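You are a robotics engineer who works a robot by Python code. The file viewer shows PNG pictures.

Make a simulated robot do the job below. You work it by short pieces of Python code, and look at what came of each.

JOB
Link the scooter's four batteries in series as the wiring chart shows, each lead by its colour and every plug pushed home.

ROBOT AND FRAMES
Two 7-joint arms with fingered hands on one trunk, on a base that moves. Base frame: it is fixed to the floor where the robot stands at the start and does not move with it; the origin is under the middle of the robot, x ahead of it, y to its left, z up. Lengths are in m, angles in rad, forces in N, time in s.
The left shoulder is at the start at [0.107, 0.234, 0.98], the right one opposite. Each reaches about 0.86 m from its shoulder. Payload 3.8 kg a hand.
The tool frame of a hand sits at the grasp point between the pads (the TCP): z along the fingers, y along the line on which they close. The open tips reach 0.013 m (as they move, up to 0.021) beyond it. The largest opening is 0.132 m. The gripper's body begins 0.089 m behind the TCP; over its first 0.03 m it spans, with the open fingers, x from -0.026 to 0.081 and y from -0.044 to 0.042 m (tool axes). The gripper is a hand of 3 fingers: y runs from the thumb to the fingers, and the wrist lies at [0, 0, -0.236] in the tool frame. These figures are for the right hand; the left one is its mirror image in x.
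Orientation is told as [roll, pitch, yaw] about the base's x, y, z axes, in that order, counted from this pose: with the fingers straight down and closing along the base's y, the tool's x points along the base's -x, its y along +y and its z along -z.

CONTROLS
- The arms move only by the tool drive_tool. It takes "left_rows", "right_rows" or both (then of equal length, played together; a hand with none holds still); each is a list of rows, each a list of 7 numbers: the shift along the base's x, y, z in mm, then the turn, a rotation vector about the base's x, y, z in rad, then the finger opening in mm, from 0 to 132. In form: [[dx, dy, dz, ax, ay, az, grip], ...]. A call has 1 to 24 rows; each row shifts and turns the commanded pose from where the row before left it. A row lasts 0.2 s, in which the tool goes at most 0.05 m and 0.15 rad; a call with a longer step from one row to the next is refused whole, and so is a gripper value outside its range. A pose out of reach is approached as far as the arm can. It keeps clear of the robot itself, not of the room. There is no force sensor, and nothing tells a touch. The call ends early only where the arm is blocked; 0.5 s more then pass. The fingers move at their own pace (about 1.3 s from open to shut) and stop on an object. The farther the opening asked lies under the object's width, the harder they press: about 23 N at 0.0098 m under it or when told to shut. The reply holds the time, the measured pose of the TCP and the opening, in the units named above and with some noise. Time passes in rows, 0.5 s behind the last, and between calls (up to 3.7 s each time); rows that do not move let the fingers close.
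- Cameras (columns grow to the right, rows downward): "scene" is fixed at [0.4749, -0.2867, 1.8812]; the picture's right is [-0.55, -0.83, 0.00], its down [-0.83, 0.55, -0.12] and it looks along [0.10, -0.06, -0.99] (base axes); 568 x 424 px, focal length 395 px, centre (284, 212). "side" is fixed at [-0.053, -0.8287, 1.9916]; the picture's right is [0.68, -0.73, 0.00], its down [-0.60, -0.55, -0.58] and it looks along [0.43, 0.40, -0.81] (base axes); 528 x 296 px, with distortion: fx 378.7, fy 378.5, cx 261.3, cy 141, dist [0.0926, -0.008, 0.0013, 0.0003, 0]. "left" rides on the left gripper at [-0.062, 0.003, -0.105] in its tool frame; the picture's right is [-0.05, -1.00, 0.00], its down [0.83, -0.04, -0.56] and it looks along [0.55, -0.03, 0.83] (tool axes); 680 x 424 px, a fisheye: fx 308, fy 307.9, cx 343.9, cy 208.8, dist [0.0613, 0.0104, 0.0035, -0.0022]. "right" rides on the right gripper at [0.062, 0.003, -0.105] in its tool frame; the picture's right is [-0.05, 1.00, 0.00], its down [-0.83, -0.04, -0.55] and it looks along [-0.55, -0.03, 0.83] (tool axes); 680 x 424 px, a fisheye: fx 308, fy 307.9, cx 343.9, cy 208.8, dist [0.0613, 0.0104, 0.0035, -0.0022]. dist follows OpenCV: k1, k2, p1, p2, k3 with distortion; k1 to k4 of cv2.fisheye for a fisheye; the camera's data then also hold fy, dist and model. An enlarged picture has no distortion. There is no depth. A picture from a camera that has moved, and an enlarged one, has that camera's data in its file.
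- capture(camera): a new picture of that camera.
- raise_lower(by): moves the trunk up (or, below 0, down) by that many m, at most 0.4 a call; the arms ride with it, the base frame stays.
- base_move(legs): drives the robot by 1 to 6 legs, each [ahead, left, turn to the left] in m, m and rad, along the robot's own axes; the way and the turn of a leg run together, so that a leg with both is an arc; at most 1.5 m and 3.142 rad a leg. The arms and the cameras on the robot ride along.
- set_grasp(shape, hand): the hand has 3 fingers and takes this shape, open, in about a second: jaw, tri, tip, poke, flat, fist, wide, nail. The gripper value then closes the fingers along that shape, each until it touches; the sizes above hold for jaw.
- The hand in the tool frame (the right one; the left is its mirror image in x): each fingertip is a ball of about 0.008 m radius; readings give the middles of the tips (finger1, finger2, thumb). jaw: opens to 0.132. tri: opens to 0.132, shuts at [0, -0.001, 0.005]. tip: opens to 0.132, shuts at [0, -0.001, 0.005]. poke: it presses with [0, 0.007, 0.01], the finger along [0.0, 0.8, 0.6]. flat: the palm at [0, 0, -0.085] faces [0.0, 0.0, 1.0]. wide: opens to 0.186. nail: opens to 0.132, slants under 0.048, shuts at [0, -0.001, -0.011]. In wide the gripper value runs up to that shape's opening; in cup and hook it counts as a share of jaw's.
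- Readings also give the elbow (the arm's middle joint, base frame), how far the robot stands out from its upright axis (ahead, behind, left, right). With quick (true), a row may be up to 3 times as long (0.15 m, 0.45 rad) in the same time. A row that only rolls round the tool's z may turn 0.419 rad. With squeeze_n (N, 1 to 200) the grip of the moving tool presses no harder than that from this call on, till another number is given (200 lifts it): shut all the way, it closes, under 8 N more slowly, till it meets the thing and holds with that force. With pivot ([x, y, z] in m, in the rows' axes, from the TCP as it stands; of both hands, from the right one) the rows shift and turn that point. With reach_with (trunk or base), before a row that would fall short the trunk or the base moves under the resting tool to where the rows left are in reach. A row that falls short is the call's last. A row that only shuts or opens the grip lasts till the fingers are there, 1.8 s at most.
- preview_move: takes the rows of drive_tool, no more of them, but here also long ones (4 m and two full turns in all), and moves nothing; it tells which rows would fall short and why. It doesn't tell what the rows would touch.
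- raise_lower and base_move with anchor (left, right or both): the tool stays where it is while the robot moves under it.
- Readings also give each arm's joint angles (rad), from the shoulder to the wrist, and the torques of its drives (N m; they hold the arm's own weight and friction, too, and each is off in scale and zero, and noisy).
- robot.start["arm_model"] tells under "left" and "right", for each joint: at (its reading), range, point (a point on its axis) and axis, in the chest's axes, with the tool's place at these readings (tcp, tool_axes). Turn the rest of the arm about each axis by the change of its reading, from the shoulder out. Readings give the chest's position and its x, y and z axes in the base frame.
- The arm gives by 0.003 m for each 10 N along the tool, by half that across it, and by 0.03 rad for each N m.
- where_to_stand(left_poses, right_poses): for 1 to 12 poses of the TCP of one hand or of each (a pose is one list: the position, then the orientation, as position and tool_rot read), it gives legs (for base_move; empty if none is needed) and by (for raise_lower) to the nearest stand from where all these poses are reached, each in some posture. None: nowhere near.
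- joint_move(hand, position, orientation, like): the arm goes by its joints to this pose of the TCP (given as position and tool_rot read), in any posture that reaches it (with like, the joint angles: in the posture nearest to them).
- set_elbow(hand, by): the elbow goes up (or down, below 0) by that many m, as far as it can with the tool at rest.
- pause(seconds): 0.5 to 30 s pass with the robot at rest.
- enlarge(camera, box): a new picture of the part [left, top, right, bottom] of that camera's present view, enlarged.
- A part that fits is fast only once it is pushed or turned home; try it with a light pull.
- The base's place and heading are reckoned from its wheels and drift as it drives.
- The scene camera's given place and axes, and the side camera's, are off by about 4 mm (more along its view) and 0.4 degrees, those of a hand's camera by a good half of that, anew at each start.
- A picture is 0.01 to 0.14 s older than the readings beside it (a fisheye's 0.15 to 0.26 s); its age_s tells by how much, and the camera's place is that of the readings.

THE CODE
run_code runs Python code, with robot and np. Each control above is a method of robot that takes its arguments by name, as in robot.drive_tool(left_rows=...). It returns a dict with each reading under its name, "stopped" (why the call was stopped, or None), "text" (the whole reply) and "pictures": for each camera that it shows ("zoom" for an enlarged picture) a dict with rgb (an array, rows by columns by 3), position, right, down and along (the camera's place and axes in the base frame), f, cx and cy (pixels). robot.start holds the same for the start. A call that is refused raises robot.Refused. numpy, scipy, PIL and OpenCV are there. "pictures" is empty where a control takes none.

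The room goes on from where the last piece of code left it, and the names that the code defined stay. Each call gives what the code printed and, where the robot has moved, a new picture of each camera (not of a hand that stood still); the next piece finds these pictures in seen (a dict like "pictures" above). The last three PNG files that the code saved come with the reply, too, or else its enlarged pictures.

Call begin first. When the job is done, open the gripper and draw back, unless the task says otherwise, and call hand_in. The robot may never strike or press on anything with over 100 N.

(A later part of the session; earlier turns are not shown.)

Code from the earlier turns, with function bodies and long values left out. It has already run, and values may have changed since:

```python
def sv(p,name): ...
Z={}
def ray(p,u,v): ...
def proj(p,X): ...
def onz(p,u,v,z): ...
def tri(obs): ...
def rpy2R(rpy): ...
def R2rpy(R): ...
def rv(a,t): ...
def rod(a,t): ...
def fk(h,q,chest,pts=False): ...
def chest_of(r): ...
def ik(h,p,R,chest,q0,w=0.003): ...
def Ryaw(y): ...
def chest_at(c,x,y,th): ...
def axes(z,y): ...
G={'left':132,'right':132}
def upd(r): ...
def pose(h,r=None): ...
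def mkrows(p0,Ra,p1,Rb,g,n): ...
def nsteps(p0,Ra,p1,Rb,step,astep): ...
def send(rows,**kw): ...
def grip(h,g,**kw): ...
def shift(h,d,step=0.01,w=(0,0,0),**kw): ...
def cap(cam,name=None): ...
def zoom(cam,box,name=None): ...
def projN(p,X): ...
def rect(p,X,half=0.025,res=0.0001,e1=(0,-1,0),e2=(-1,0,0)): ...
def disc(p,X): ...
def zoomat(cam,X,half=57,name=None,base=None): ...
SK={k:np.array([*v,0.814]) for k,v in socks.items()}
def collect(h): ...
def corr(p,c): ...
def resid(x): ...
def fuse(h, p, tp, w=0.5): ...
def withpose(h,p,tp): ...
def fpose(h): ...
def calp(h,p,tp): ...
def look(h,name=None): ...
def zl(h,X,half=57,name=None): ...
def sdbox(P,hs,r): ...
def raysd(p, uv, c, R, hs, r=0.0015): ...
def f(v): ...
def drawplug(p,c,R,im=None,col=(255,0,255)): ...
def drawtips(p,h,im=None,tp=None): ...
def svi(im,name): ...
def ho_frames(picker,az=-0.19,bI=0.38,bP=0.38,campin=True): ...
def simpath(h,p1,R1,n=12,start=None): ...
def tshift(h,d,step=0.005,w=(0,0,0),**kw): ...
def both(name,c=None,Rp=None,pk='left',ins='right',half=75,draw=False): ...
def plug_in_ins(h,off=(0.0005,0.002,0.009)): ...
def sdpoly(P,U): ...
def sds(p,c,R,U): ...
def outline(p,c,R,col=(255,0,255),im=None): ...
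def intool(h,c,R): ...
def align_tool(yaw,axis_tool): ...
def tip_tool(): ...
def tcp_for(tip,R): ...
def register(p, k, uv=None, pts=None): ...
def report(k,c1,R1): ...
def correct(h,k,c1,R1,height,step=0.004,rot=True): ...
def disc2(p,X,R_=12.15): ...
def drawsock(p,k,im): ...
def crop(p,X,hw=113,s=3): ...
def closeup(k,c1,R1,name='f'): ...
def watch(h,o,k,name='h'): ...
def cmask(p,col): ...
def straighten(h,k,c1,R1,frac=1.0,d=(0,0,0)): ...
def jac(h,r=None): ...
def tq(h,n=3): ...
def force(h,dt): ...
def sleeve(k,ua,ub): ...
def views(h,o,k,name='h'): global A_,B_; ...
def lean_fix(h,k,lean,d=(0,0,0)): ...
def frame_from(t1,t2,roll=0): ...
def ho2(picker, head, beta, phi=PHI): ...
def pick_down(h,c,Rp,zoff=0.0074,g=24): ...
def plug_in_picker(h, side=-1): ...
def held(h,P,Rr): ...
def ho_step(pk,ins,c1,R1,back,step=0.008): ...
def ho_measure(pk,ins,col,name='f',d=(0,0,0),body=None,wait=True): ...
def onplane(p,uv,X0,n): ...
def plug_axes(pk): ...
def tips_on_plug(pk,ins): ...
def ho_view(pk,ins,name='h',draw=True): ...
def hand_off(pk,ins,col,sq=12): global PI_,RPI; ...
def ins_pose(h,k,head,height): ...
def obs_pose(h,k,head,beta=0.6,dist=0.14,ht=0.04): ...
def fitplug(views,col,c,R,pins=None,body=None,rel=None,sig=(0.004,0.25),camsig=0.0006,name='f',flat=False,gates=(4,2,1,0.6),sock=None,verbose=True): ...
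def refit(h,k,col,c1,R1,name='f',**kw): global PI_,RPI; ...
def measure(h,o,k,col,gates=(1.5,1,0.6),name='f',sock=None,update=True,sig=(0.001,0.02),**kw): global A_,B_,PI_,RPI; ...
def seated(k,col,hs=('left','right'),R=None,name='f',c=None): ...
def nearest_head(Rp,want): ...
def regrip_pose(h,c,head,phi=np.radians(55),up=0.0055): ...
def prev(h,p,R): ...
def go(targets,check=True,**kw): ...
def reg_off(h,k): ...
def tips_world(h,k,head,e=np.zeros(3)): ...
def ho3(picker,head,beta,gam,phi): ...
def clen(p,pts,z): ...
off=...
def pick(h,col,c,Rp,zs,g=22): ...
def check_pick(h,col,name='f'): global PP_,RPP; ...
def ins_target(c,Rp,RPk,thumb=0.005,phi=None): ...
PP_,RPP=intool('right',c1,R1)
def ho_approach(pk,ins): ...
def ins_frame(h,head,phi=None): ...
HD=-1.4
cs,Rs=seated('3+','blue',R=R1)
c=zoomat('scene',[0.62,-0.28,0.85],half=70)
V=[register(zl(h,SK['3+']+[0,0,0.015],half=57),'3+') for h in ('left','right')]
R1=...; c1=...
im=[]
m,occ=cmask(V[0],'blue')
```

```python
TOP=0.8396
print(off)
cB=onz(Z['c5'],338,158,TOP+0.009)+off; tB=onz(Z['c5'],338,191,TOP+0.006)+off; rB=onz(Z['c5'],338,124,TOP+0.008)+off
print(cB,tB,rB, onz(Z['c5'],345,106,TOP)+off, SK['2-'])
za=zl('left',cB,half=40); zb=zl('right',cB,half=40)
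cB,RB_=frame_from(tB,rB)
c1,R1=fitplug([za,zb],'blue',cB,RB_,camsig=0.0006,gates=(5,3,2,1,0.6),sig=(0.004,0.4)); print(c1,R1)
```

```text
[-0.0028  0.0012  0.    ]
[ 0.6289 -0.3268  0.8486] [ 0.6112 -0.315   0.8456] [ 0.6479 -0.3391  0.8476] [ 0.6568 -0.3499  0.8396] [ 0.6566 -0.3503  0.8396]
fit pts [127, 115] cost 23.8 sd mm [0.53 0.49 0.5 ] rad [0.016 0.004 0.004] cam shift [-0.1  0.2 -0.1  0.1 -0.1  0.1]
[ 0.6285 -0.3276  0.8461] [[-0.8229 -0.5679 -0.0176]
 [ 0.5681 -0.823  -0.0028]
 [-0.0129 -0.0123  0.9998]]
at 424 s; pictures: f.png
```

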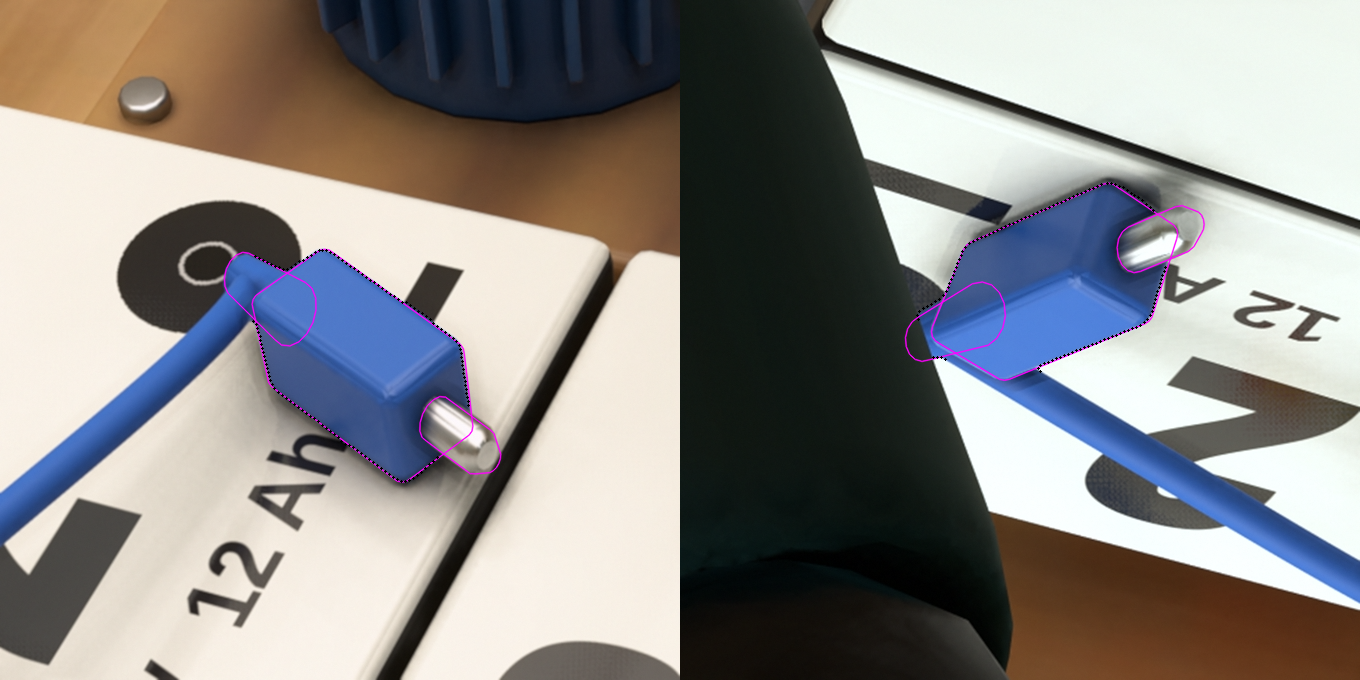

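```python
cB,RB2=c1.copy(),R1.copy()
go({'right':([0.45,-0.43,0.91],Ryaw(0.55))},step=0.02)
p,R=fpose('left'); G['left']=36
go({'left':(p+[0,0,0.08],None)},step=0.02)
print(prev('left',np.array([0.60,-0.26,1.0]),Ryaw(-0.04)))
go({'left':([0.60,-0.26,1.0],Ryaw(-0.04))},quiet=False)
go({'left':([cB[0]-0.003,cB[1],0.94],Ryaw(-0.04))},quiet=False)
go({'left':([cB[0]-0.003,cB[1],TOP+0.036],Ryaw(-0.04))},step=0.012); upd(robot.pause(seconds=0.5))
za=zl('left',cB,half=90); zb=zl('right',cB,half=57)
c1,R1=fitplug([za,zb],'blue',cB,RB2,camsig=[0.0001,0.001],flat=TOP+0.0064,gates=(3,1.5,1,0.6)); print(c1,intool('left',c1,R1))
```

```text
every row is in reach
left at [ 0.5997 -0.2597  0.9995] err mm [-0.3  0.3 -0.5] rad [0.    0.005 0.   ] q [2.44, 0.72, -1.66, 1.48, -1.06, 1.46, -0.23] open 0.0357
left at [ 0.6261 -0.3292  0.9395] err mm [ 0.5 -1.6 -0.5] rad [-0.002  0.002 -0.001] q [2.34, 0.47, -1.68, 1.17, -1.11, 1.42, -0.3] open 0.0354
fit pts [122, 87] cost 21.9 sd mm [0.15 0.11 0.18] rad [0.008 0.005 0.004] cam shift [ 0.  -0.   0.  -0.2  0.4 -1.6]
[ 0.6289 -0.3269  0.8459] (array([-0.0041, -0.001 ,  0.0301]), array([[ 0.8489,  0.5284, -0.0079],
       [ 0.5285, -0.849 ,  0.0035],
       [-0.0049, -0.0072, -1.    ]]))
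at 434 s; pictures: scene, right, left, side, f.png
```

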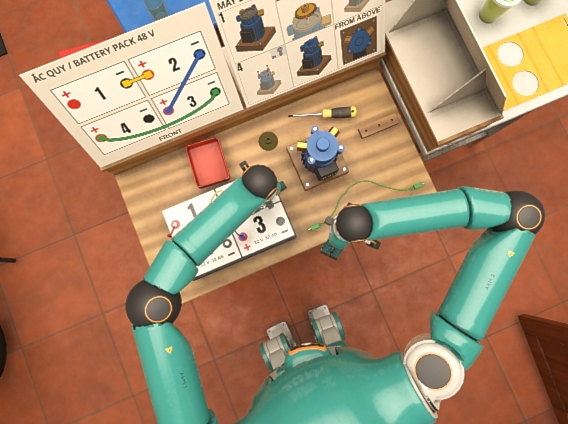

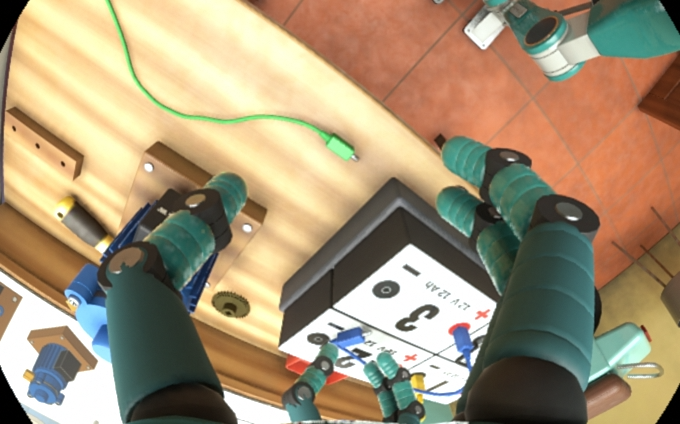

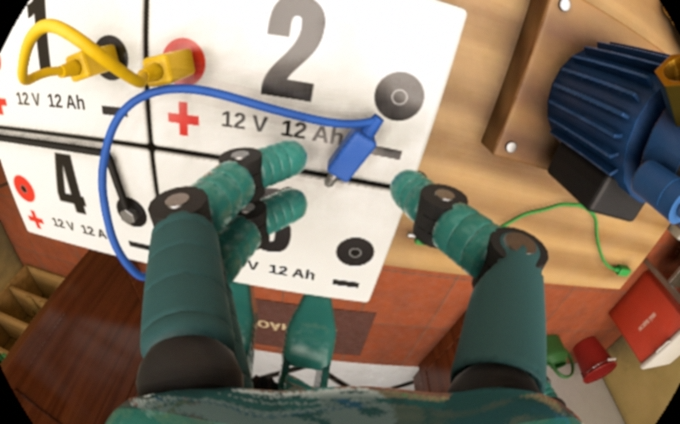

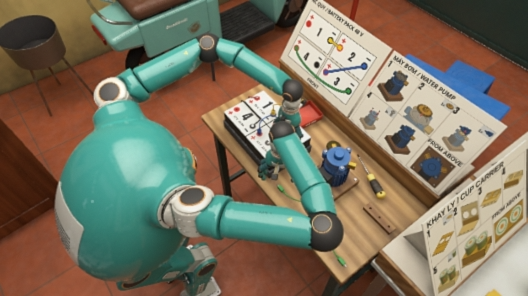

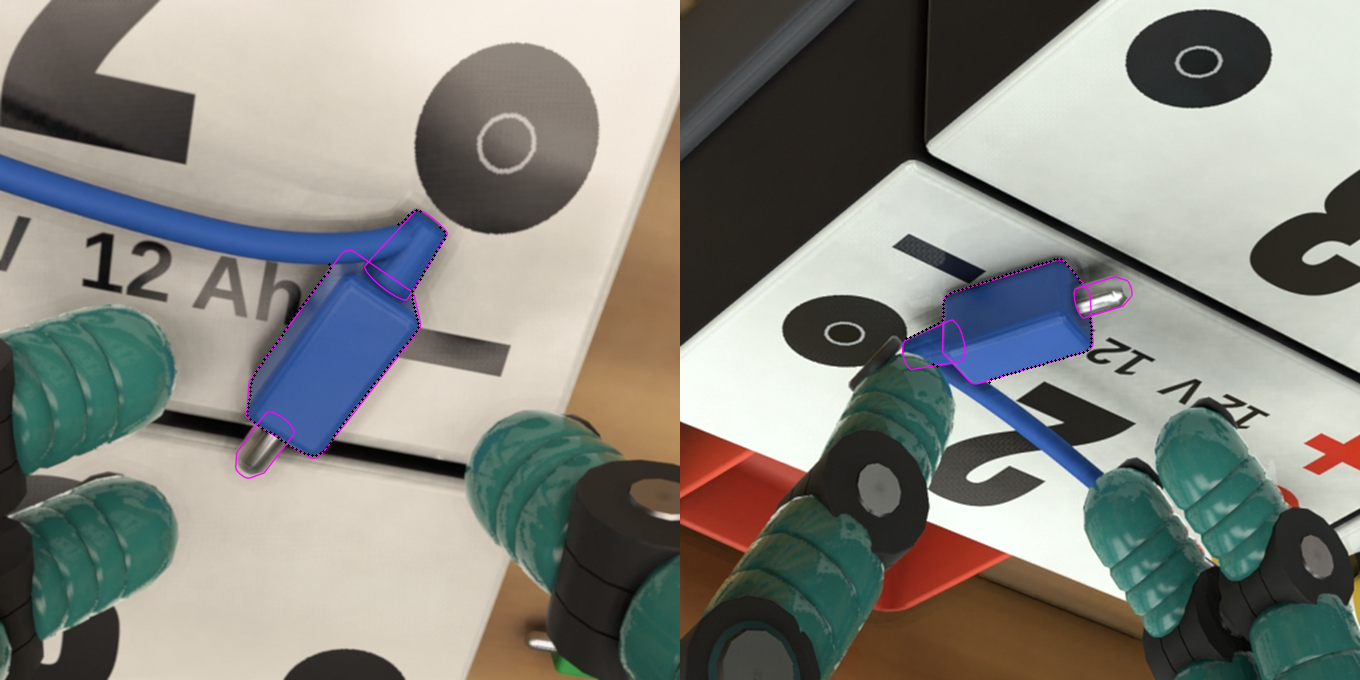

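```python
p,R=fpose('left')
for uv in ((340,248),(270,246),(200,232),(120,212),(20,182)):
    for zz in (0.004,0.010):
        print(uv,zz,(R.T@(onz(za,*uv,TOP+zz)-p)*1000).round(1))
tshift('left',[0,0,0.012],step=0.004)
za=zl('left',c1,half=90); zb=zl('right',c1,half=57)
svi(np.hstack([za['rgb'],zb['rgb']]).astype('uint8'),'f'); print(intool('left',c1,R1)[0])
```

```text
(340, 248) 0.004 [-18.8  -1.4  32.5]
(340, 248) 0.01 [-20.7  -1.1  26.5]
(270, 246) 0.004 [-18.6   8.1  32.5]
(270, 246) 0.01 [-20.5   8.   26.5]
(200, 232) 0.004 [-20.1  17.6  32.6]
(200, 232) 0.01 [-21.9  17.1  26.6]
(120, 212) 0.004 [-22.2  28.2  32.6]
(120, 212) 0.01 [-24.   27.3  26.6]
(20, 182) 0.004 [-25.5  41.2  32.7]
(20, 182) 0.01 [-27.1  39.8  26.7]
[-0.0023 -0.001   0.0189]
at 435 s; pictures: scene, left, side, f.png
```

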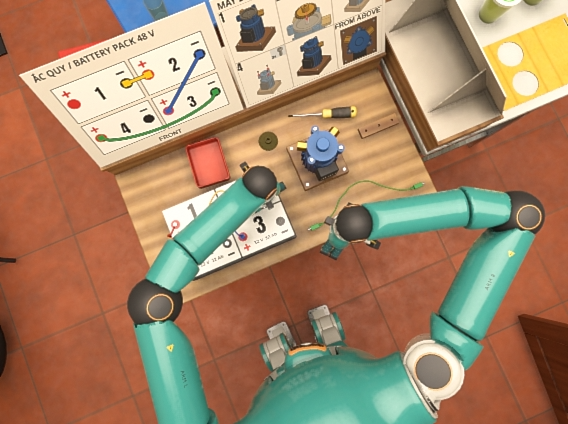

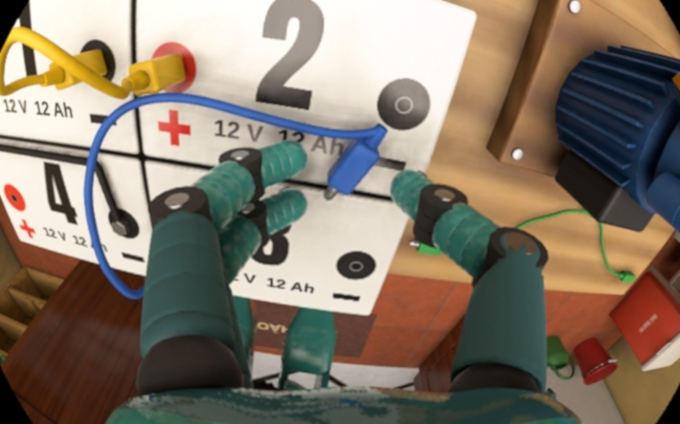

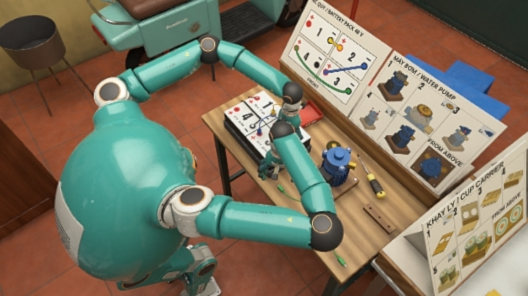

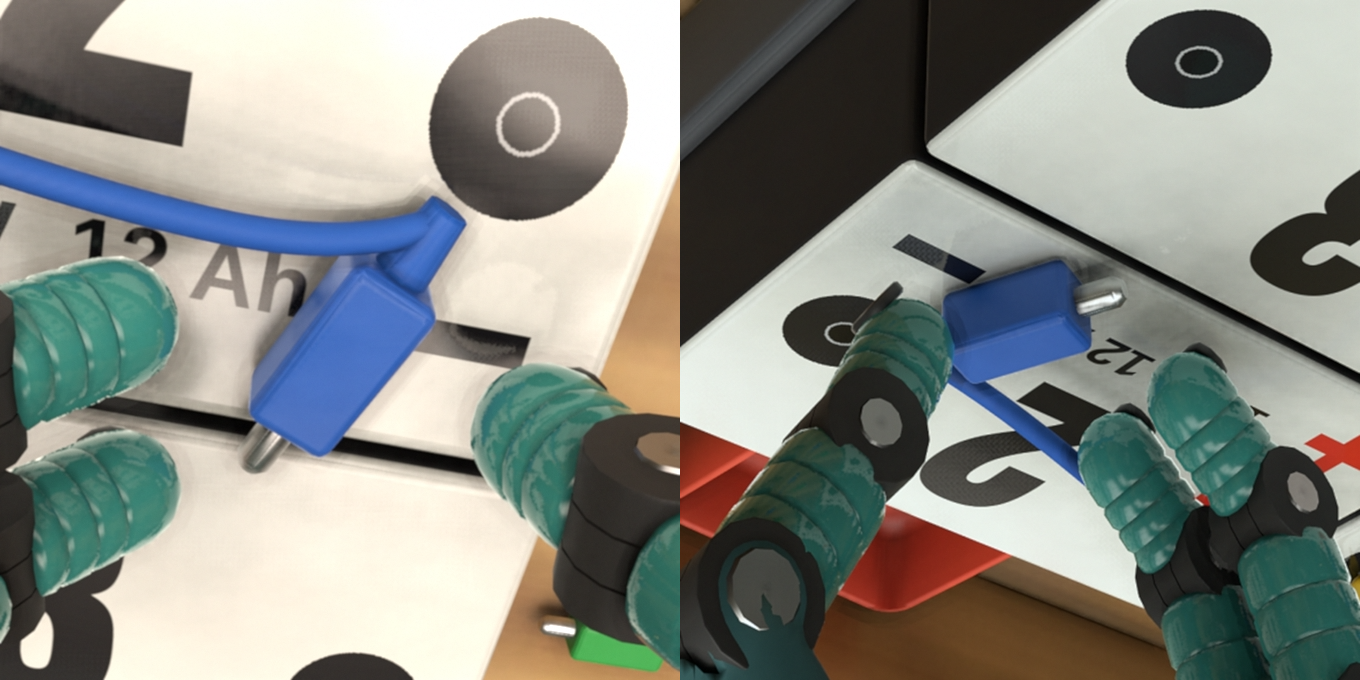

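```python
ci=intool('left',c1,R1)[0]
tshift('left',[0.0012,0,ci[2]-0.0078],step=0.003); upd(robot.pause(seconds=0.5))
print(intool('left',c1,R1)[0])
za0=zl('left',c1,half=90)
r=grip('left',0,squeeze_n=4); r=upd(robot.pause(seconds=0.5)); print(r['left_opening'],r['left_fingertips'])
za=zl('left',c1,half=90); zb=zl('right',c1,half=57)
svi(np.hstack([za0['rgb'],za['rgb']]).astype('uint8'),'f'); sv(zb,'r.png')
```

```text
[-0.0036 -0.0013  0.007 ]
0.0066 [[-0.0118, 0.012, 0.0066], [0.0118, 0.0129, 0.0059], [0.0, -0.0126, 0.005]]
at 438 s; pictures: scene, left, side, f.png, r.png
```

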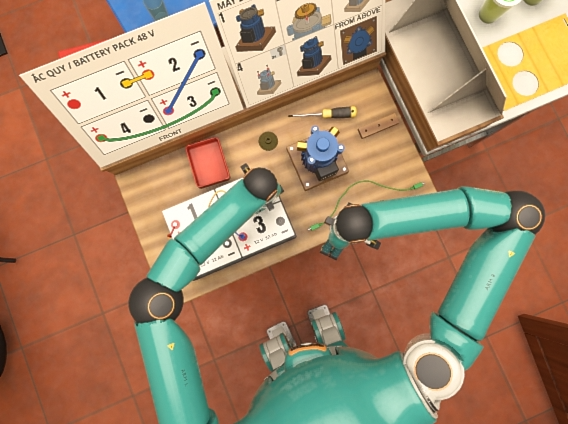

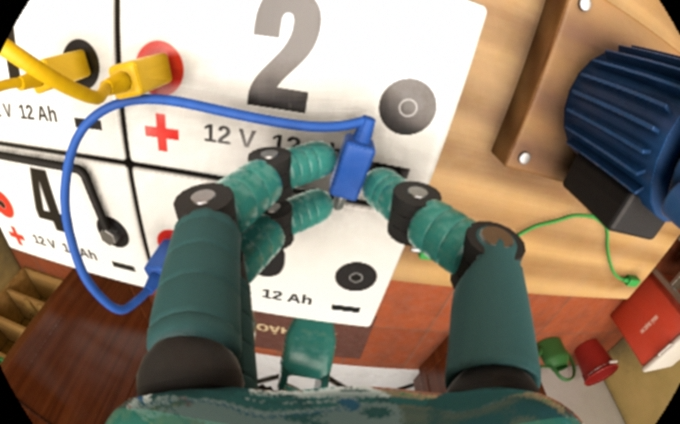

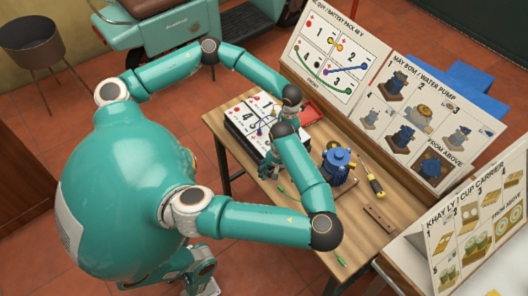

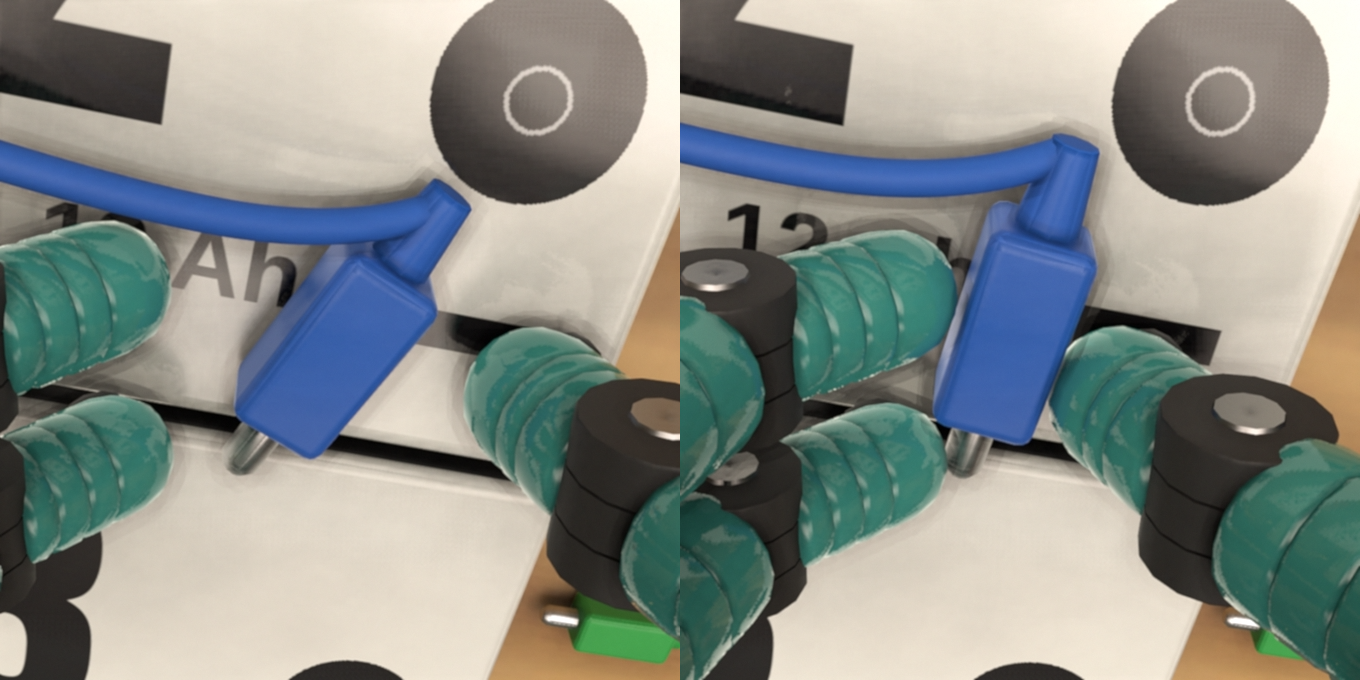

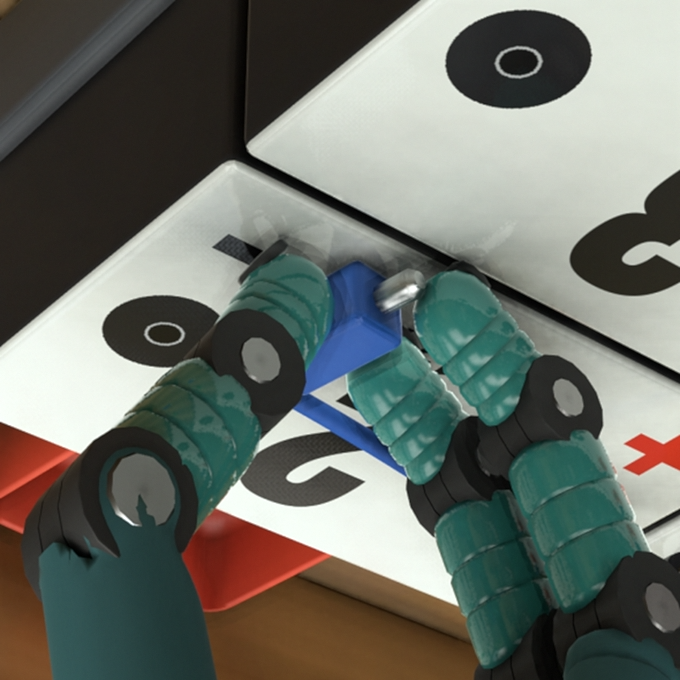

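```python
p,R=fpose('left'); piv=p+R@np.array([-0.029,-0.003,0]); Q=rv([0,0,1.],0.35)
shift('left',piv+Q@(p-piv)-p,step=0.003,w=[0,0,0.35])
grip('left',24); upd(robot.pause(seconds=0.5))
p,R=fpose('left'); c,Rp=plug_in_picker('left'); c=c+R@np.array([-0.006,-0.001,0]); Rp=rv([0,0,1.],-0.15)@Rp
za=zl('left',c,half=90)
c1,R1=fitplug([za],'blue',c,Rp,camsig=0.0001,flat=TOP+0.0064,gates=(3,1.5,1,0.6)); print(c1,intool('left',c1,R1))
```

```text
fit pts [172] cost 12.2 sd mm [0.14 0.11 0.18] rad [0.006 0.009 0.003] cam shift [-0. -0.  0.]
[ 0.6329 -0.3343  0.8459] (array([-0.0076,  0.0003,  0.007 ]), array([[ 0.983 ,  0.1835, -0.0031],
       [ 0.1835, -0.9829,  0.0159],
       [-0.0001, -0.0162, -0.9999]]))
at 441 s; pictures: scene, left, side, f.png
```

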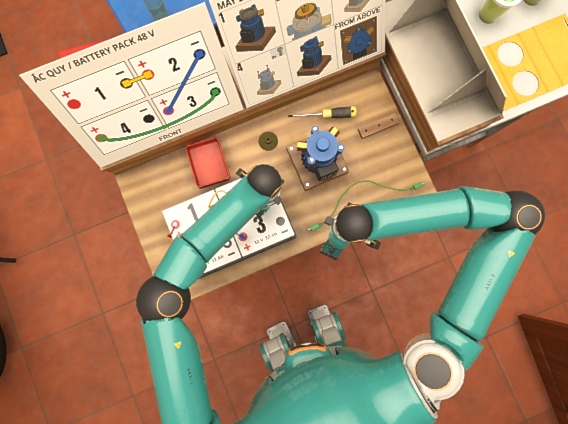

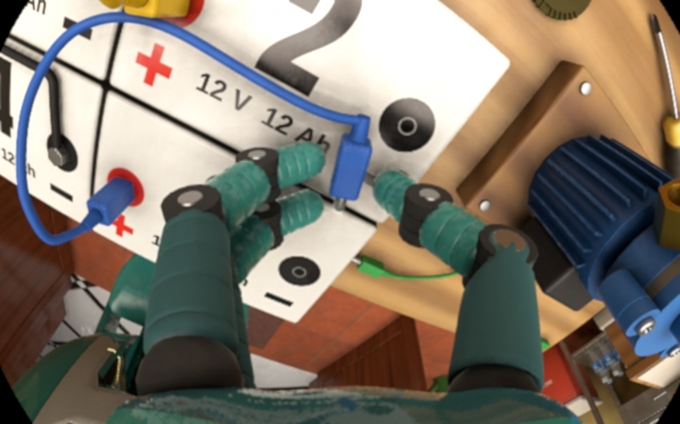

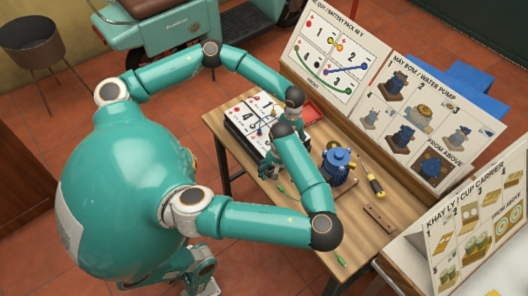

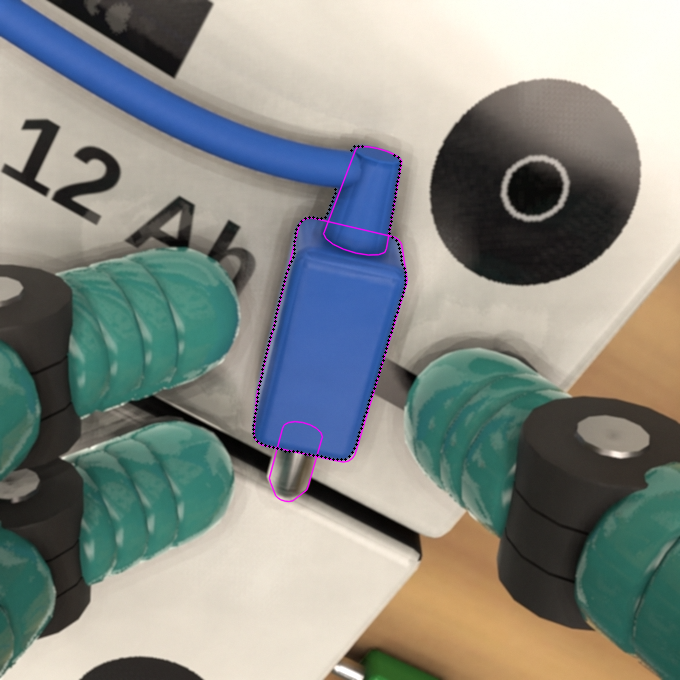

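```python
p,R=fpose('left'); ci=R.T@(c1-p); ax=R.T@R1[:,0]; ang=np.arctan2(ax[1],ax[0])
tshift('left',[0,0,-0.003]); tshift('left',[ci[0],ci[1],0],w=[0,0,ang*0.7],step=0.003); upd(robot.pause(seconds=0.5))
za=zl('left',c1,half=90)
c1,R1=fitplug([za],'blue',c1,R1,camsig=0.0001,flat=TOP+0.0064,gates=(2,1.5,1,0.6),name='f0'); print(c1,intool('left',c1,R1))
pick_down('left',c1,R1,g=24)
shift('left',[0,0,0.016],step=0.006)
check_pick('left','blue')
```

```text
fit pts [164] cost 10.3 sd mm [0.16 0.11 0.18] rad [0.006 0.009 0.003] cam shift [ 0. -0.  0.]
[ 0.6325 -0.3327  0.8459] (array([-0.0008, -0.0002,  0.0093]), array([[ 0.9982,  0.0606, -0.0012],
       [ 0.0606, -0.9981,  0.0144],
       [-0.0004, -0.0144, -0.9999]]))
at [ 0.6321 -0.3338  0.8532] [-0.0005  0.001   0.0073]
0.0116 [[-0.0114, 0.012, 0.0048], [0.0119, 0.0118, 0.0049], [0.0003, -0.0148, 0.0042]]
fit pts [156] cost 7.8 sd mm [0.27 0.12 0.5 ] rad [0.01  0.029 0.004] cam shift [-0.  0.  0.]
[-0.2842 -0.4455  7.4454] [[ 0.9999  0.0138 -0.0049]
 [ 0.0138 -0.9999 -0.0026]
 [-0.0049  0.0026 -1.    ]] 0.0109
at 447 s; pictures: scene, left, side, f0.png, f.png
```

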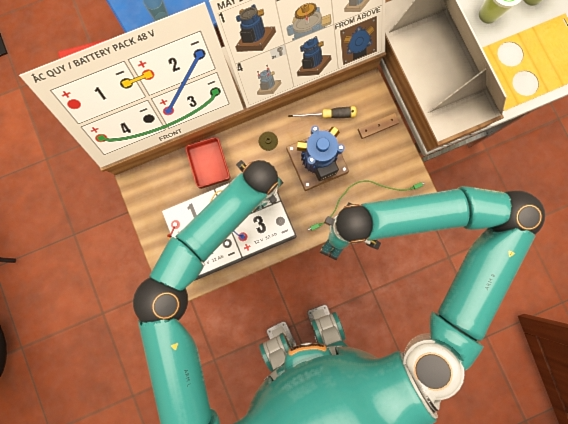

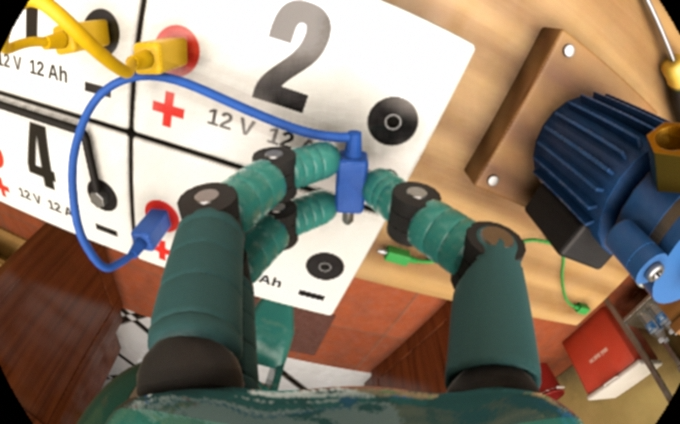

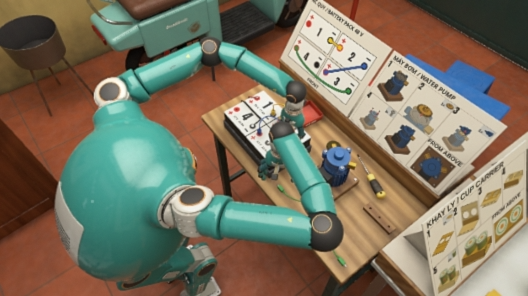

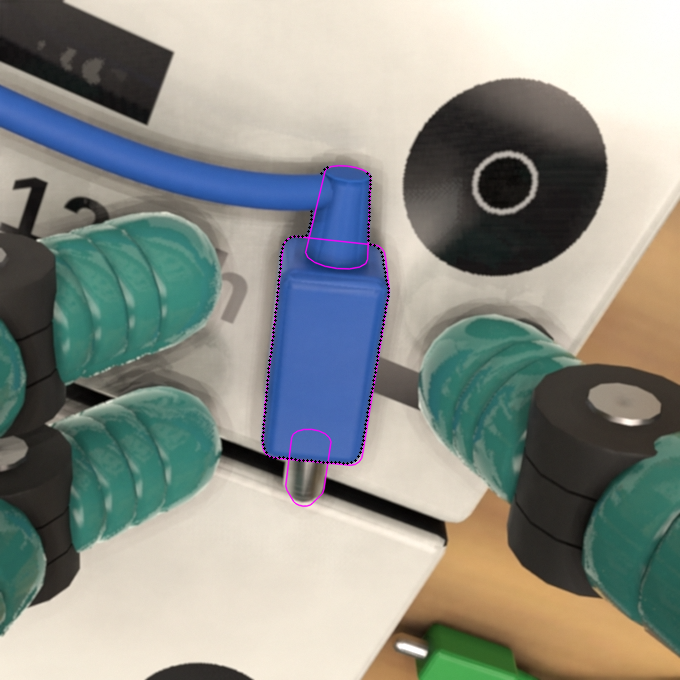

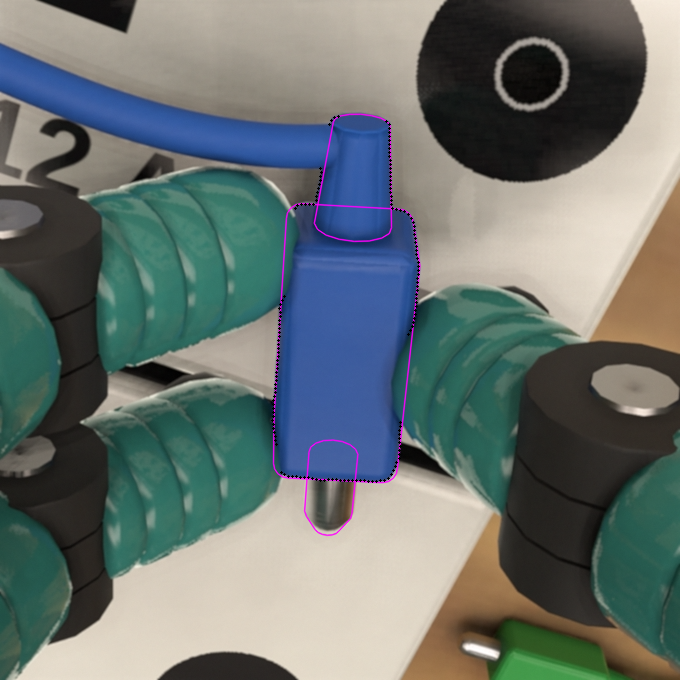

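```python
H=np.array([0.642,-0.305,0.915]); RP,RI,a=ho2('left',-0.5,0.65)
go({'left':([0.635,-0.315,0.90],None)},step=0.012)
go({'left':(H-RP@PP_,RP)},step=0.01,astep=0.08,quiet=False); upd(robot.pause(seconds=0.5))
c,Rp=held('left',PP_,RPP); pI,RI=ins_target(c,Rp,fpose('left')[1]); print(pI,RI)
W1=np.array([0.53,-0.42,1.03])
print(prev('right',W1,RI)); print(prev('right',pI-0.08*RI[:,2],RI)); print(prev('right',pI,RI))
c=zoomat('scene',[0.62,-0.28,0.85],half=80); sv(c,'c.png')
```

```text
left at [ 0.638  -0.3042  0.9213] err mm [ 1.1 -2.5  2. ] rad [-0.001 -0.001 -0.005] q [2.44, 0.68, -2.01, 2.1, -2.48, 1.06, 0.52] open 0.0107
[ 0.6455 -0.3136  0.9233] [[ 0.7159  0.6955  0.0614]
 [ 0.2957 -0.3817  0.8757]
 [ 0.6326 -0.6087 -0.4789]]
every row is in reach
every row is in reach
every row is in reach
at 452 s; pictures: scene, left, side, c.png
```

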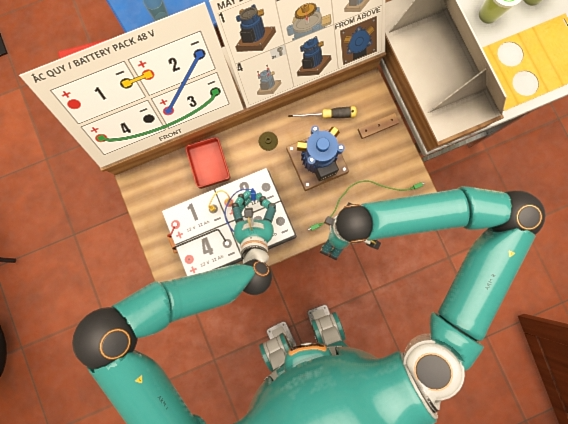

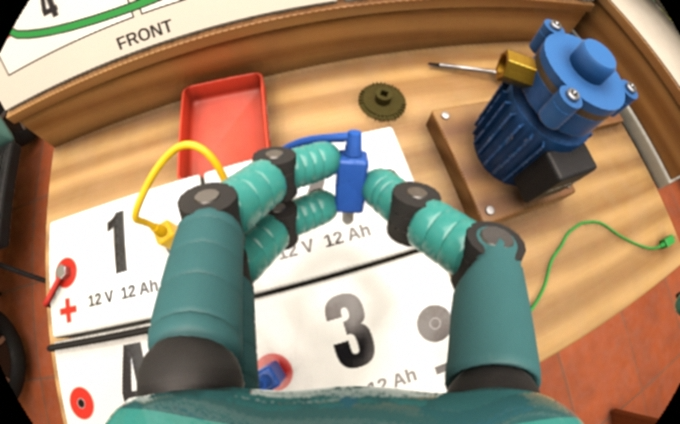

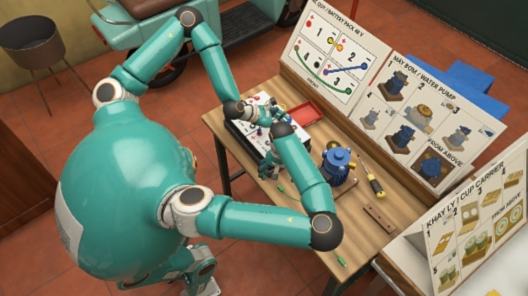

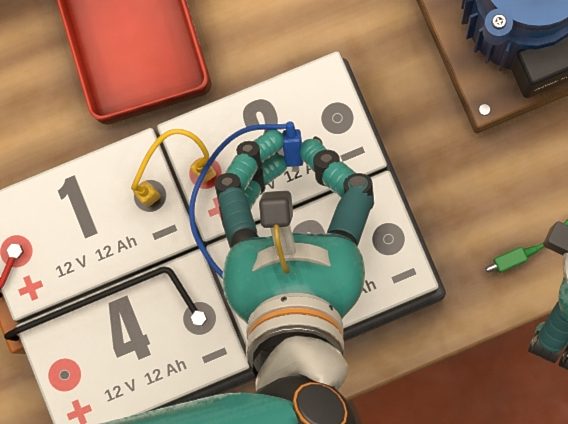

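```python
l=look('left'); print(tri([(l,573,96),(c,499,21)]), tri([(l,599,53),(cap('scene'),323,144)]))
G['right']=32
go({'right':([0.47,-0.46,1.02],None)})
go({'right':([0.60,-0.42,1.05],RI)},quiet=False)
go({'right':(pI-0.06*RI[:,2]+[0,0,0.02],RI)},step=0.015)
go({'right':(pI-0.06*RI[:,2],RI)},step=0.01,quiet=False); upd(robot.pause(seconds=0.5))
c,Rp=held('left',PP_,RPP); za=zl('left',c,half=75); zb=zl('right',c,half=57)
c1,R1=fitplug([za,zb],'blue',c,Rp,camsig=[0.0001,0.002],gates=(3,2,1,0.6),sig=(0.001,0.05)); print(intool('left',c1,R1))
```

```text
(array([ 0.6404, -0.4807,  0.9086]), [0.0018669998740171202, 0.0018669998740173353]) (array([ 0.6561, -0.5234,  0.925 ]), [0.0008136506516778918, 0.000813650651677831])
right at [ 0.6013 -0.422   1.0508] err mm [ 1.3 -2.   0.8] rad [ 0.004  0.005 -0.   ] q [1.61, 1.35, -0.93, 1.47, 2.6, -1.32, 1.1] open 0.0327
right at [ 0.6414 -0.3655  0.9508] err mm [-0.4  0.7 -1.3] rad [ 0.    -0.003 -0.005] q [1.54, 1.15, -1.01, 1.42, 2.49, -1.15, 1.02] open 0.0327
fit pts [157, 112] cost 14.4 sd mm [0.16 0.14 0.37] rad [0.008 0.005 0.003] cam shift [-0.  -0.   0.   0.9  1.4 -2.1]
(array([-0.0002, -0.0004,  0.0081]), array([[ 0.9996,  0.0163, -0.0223],
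       [ 0.0166, -0.9998,  0.0132],
       [-0.0221, -0.0136, -0.9997]]))
at 463 s; pictures: scene, right, side, f.png
```

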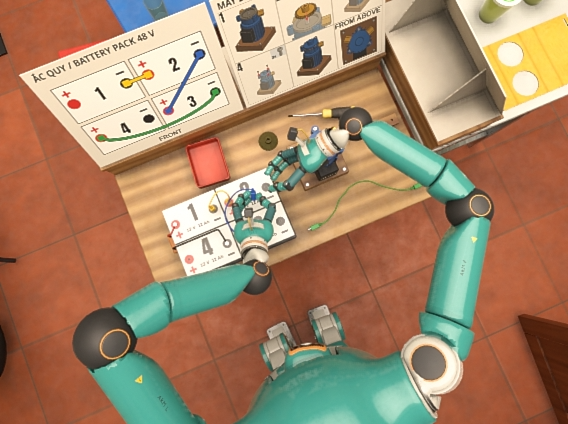

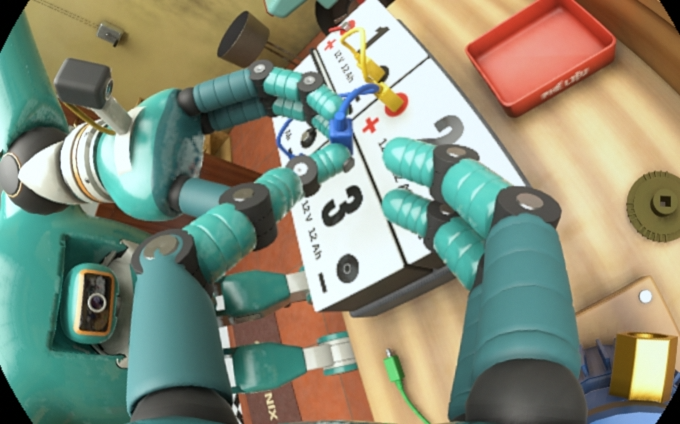

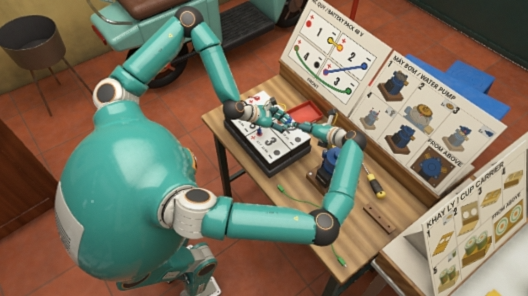

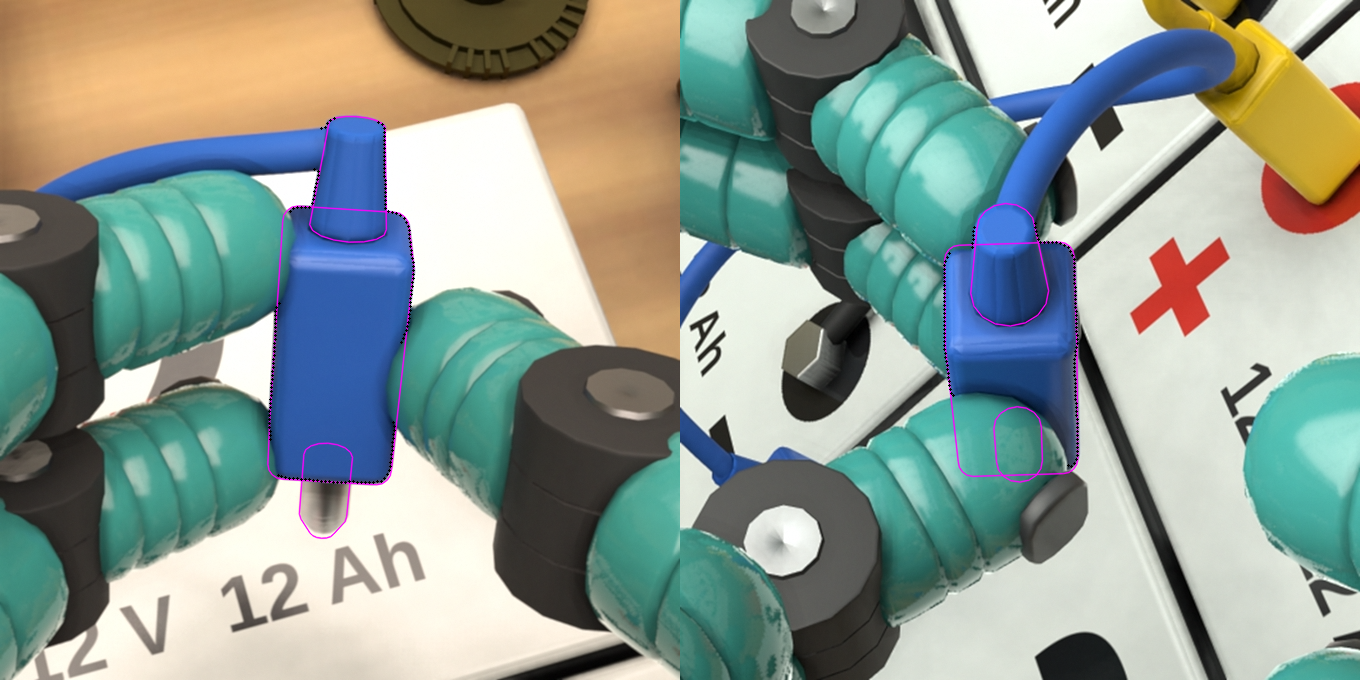

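```python
PP_,RPP=intool('left',c1,R1)
ho_approach('left','right')
c,Rp=held('left',PP_,RPP)
c1,R1=fitplug([Z['za'],Z['zb']],'blue',c,Rp,camsig=[0.0001,0.002],gates=(3,2,1,0.6),sig=(0.001,0.05))
```

```text
tips a,u,w [[-15.5, -7.7, 19.4], [2.4, 8.4, 20.3], [-8.0, 1.5, -20.6]]
fit pts [63, 100] cost 19.1 sd mm [0.3  0.25 0.6 ] rad [0.016 0.007 0.015] cam shift [ 0.   0.  -0.  -0.1  0.2 -3.3]
at 467 s; pictures: scene, right, side, h.png, f.png
```

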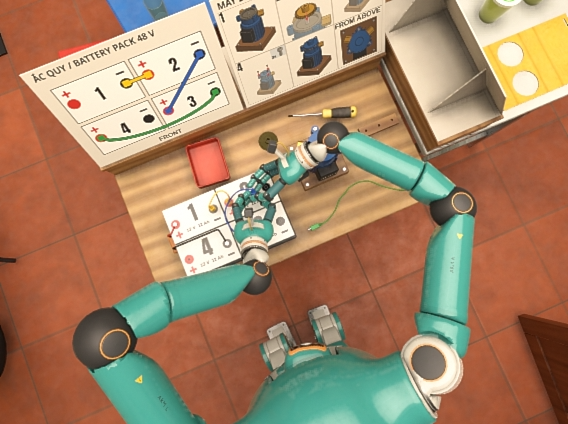

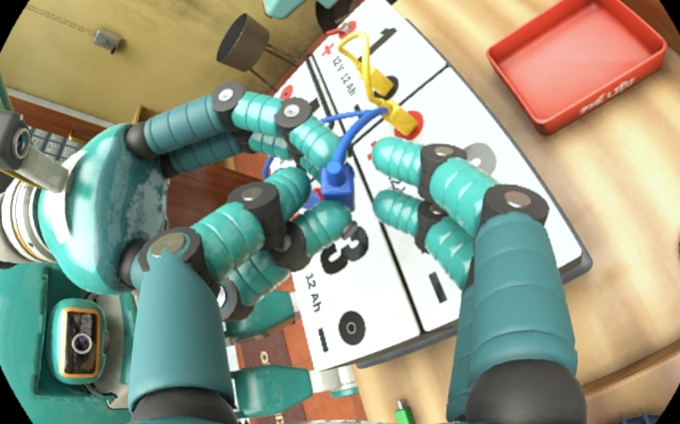

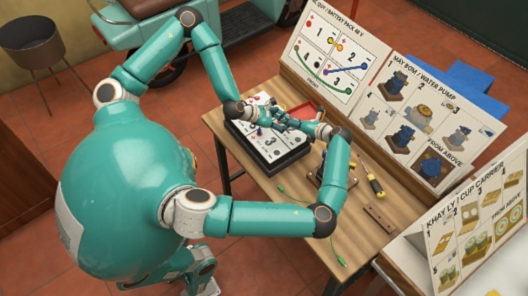

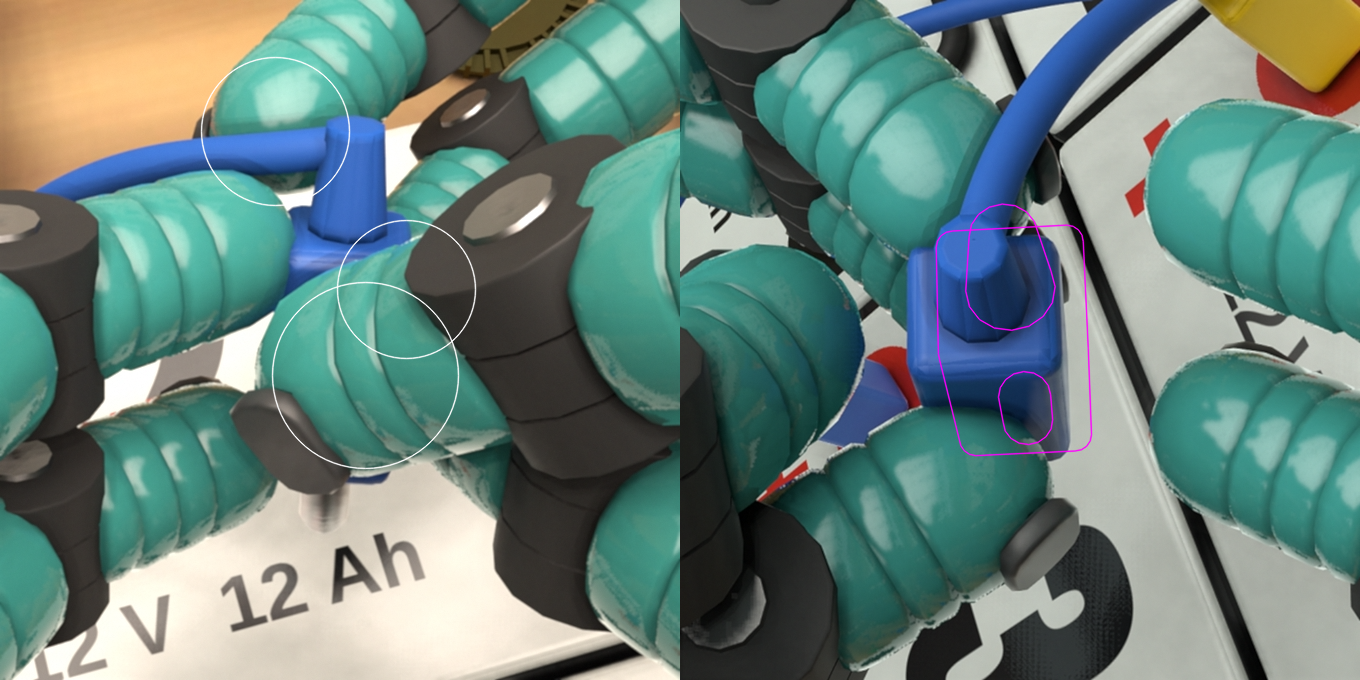

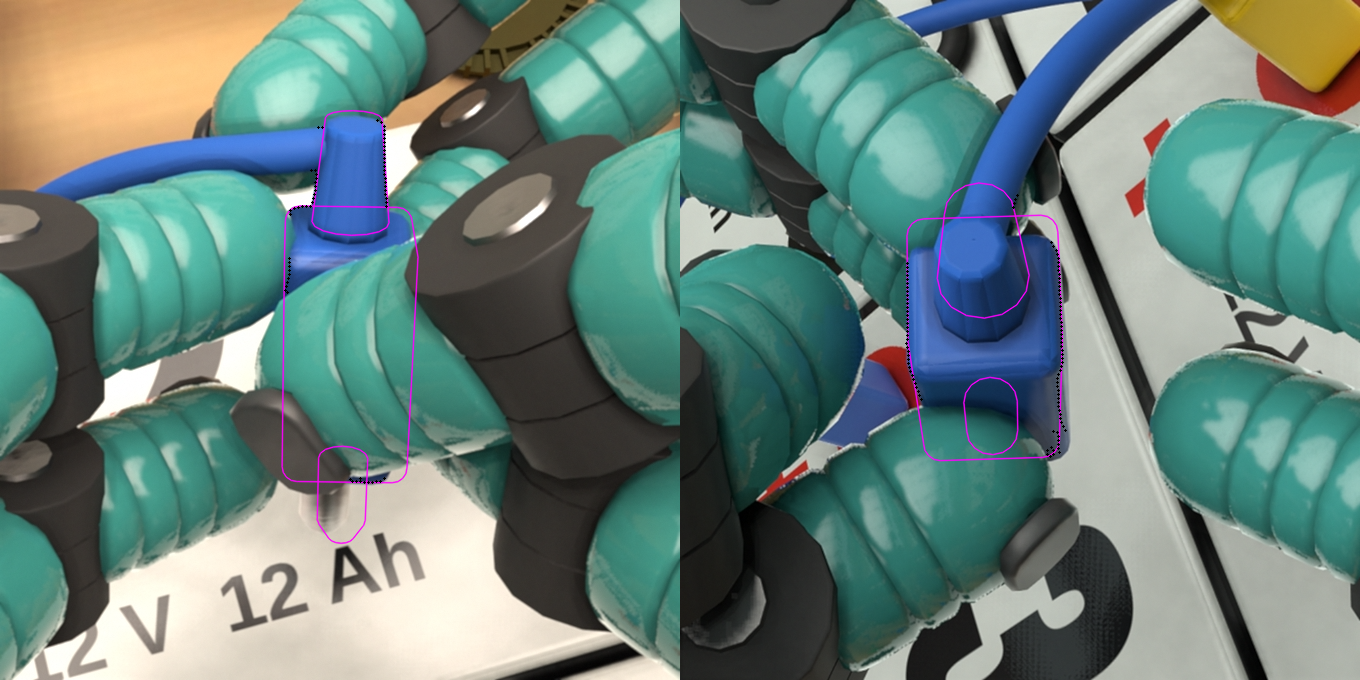

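```python
c,a,u,w=plug_axes('left')
shift('right',0.0013*u+0.0005*a-0.0022*w,step=0.002); upd(robot.pause(seconds=0.5))
tips_on_plug('left','right')
def ho_check(pk,ins,name='h'):
    c,Rp=held(pk,PP_,RPP); za=zl(pk,c,half=75); zb=zl(ins,c,half=70); Z['za']=za; Z['zb']=zb
    p,R=zb['tp'] if 'tp' in zb else fpose(ins)
    ct=p+Rp[:,0]*0.005+R[:,2]*0.0053
    svi(np.hstack([drawtips(za,ins),outline(zb,ct,Rp)]),name)
ho_check('left','right')
```

```text
tips a,u,w [[-15.2, -6.8, 17.4], [2.8, 9.3, 18.3], [-7.7, 2.4, -22.6]]
at 468 s; pictures: scene, side, h.png
```

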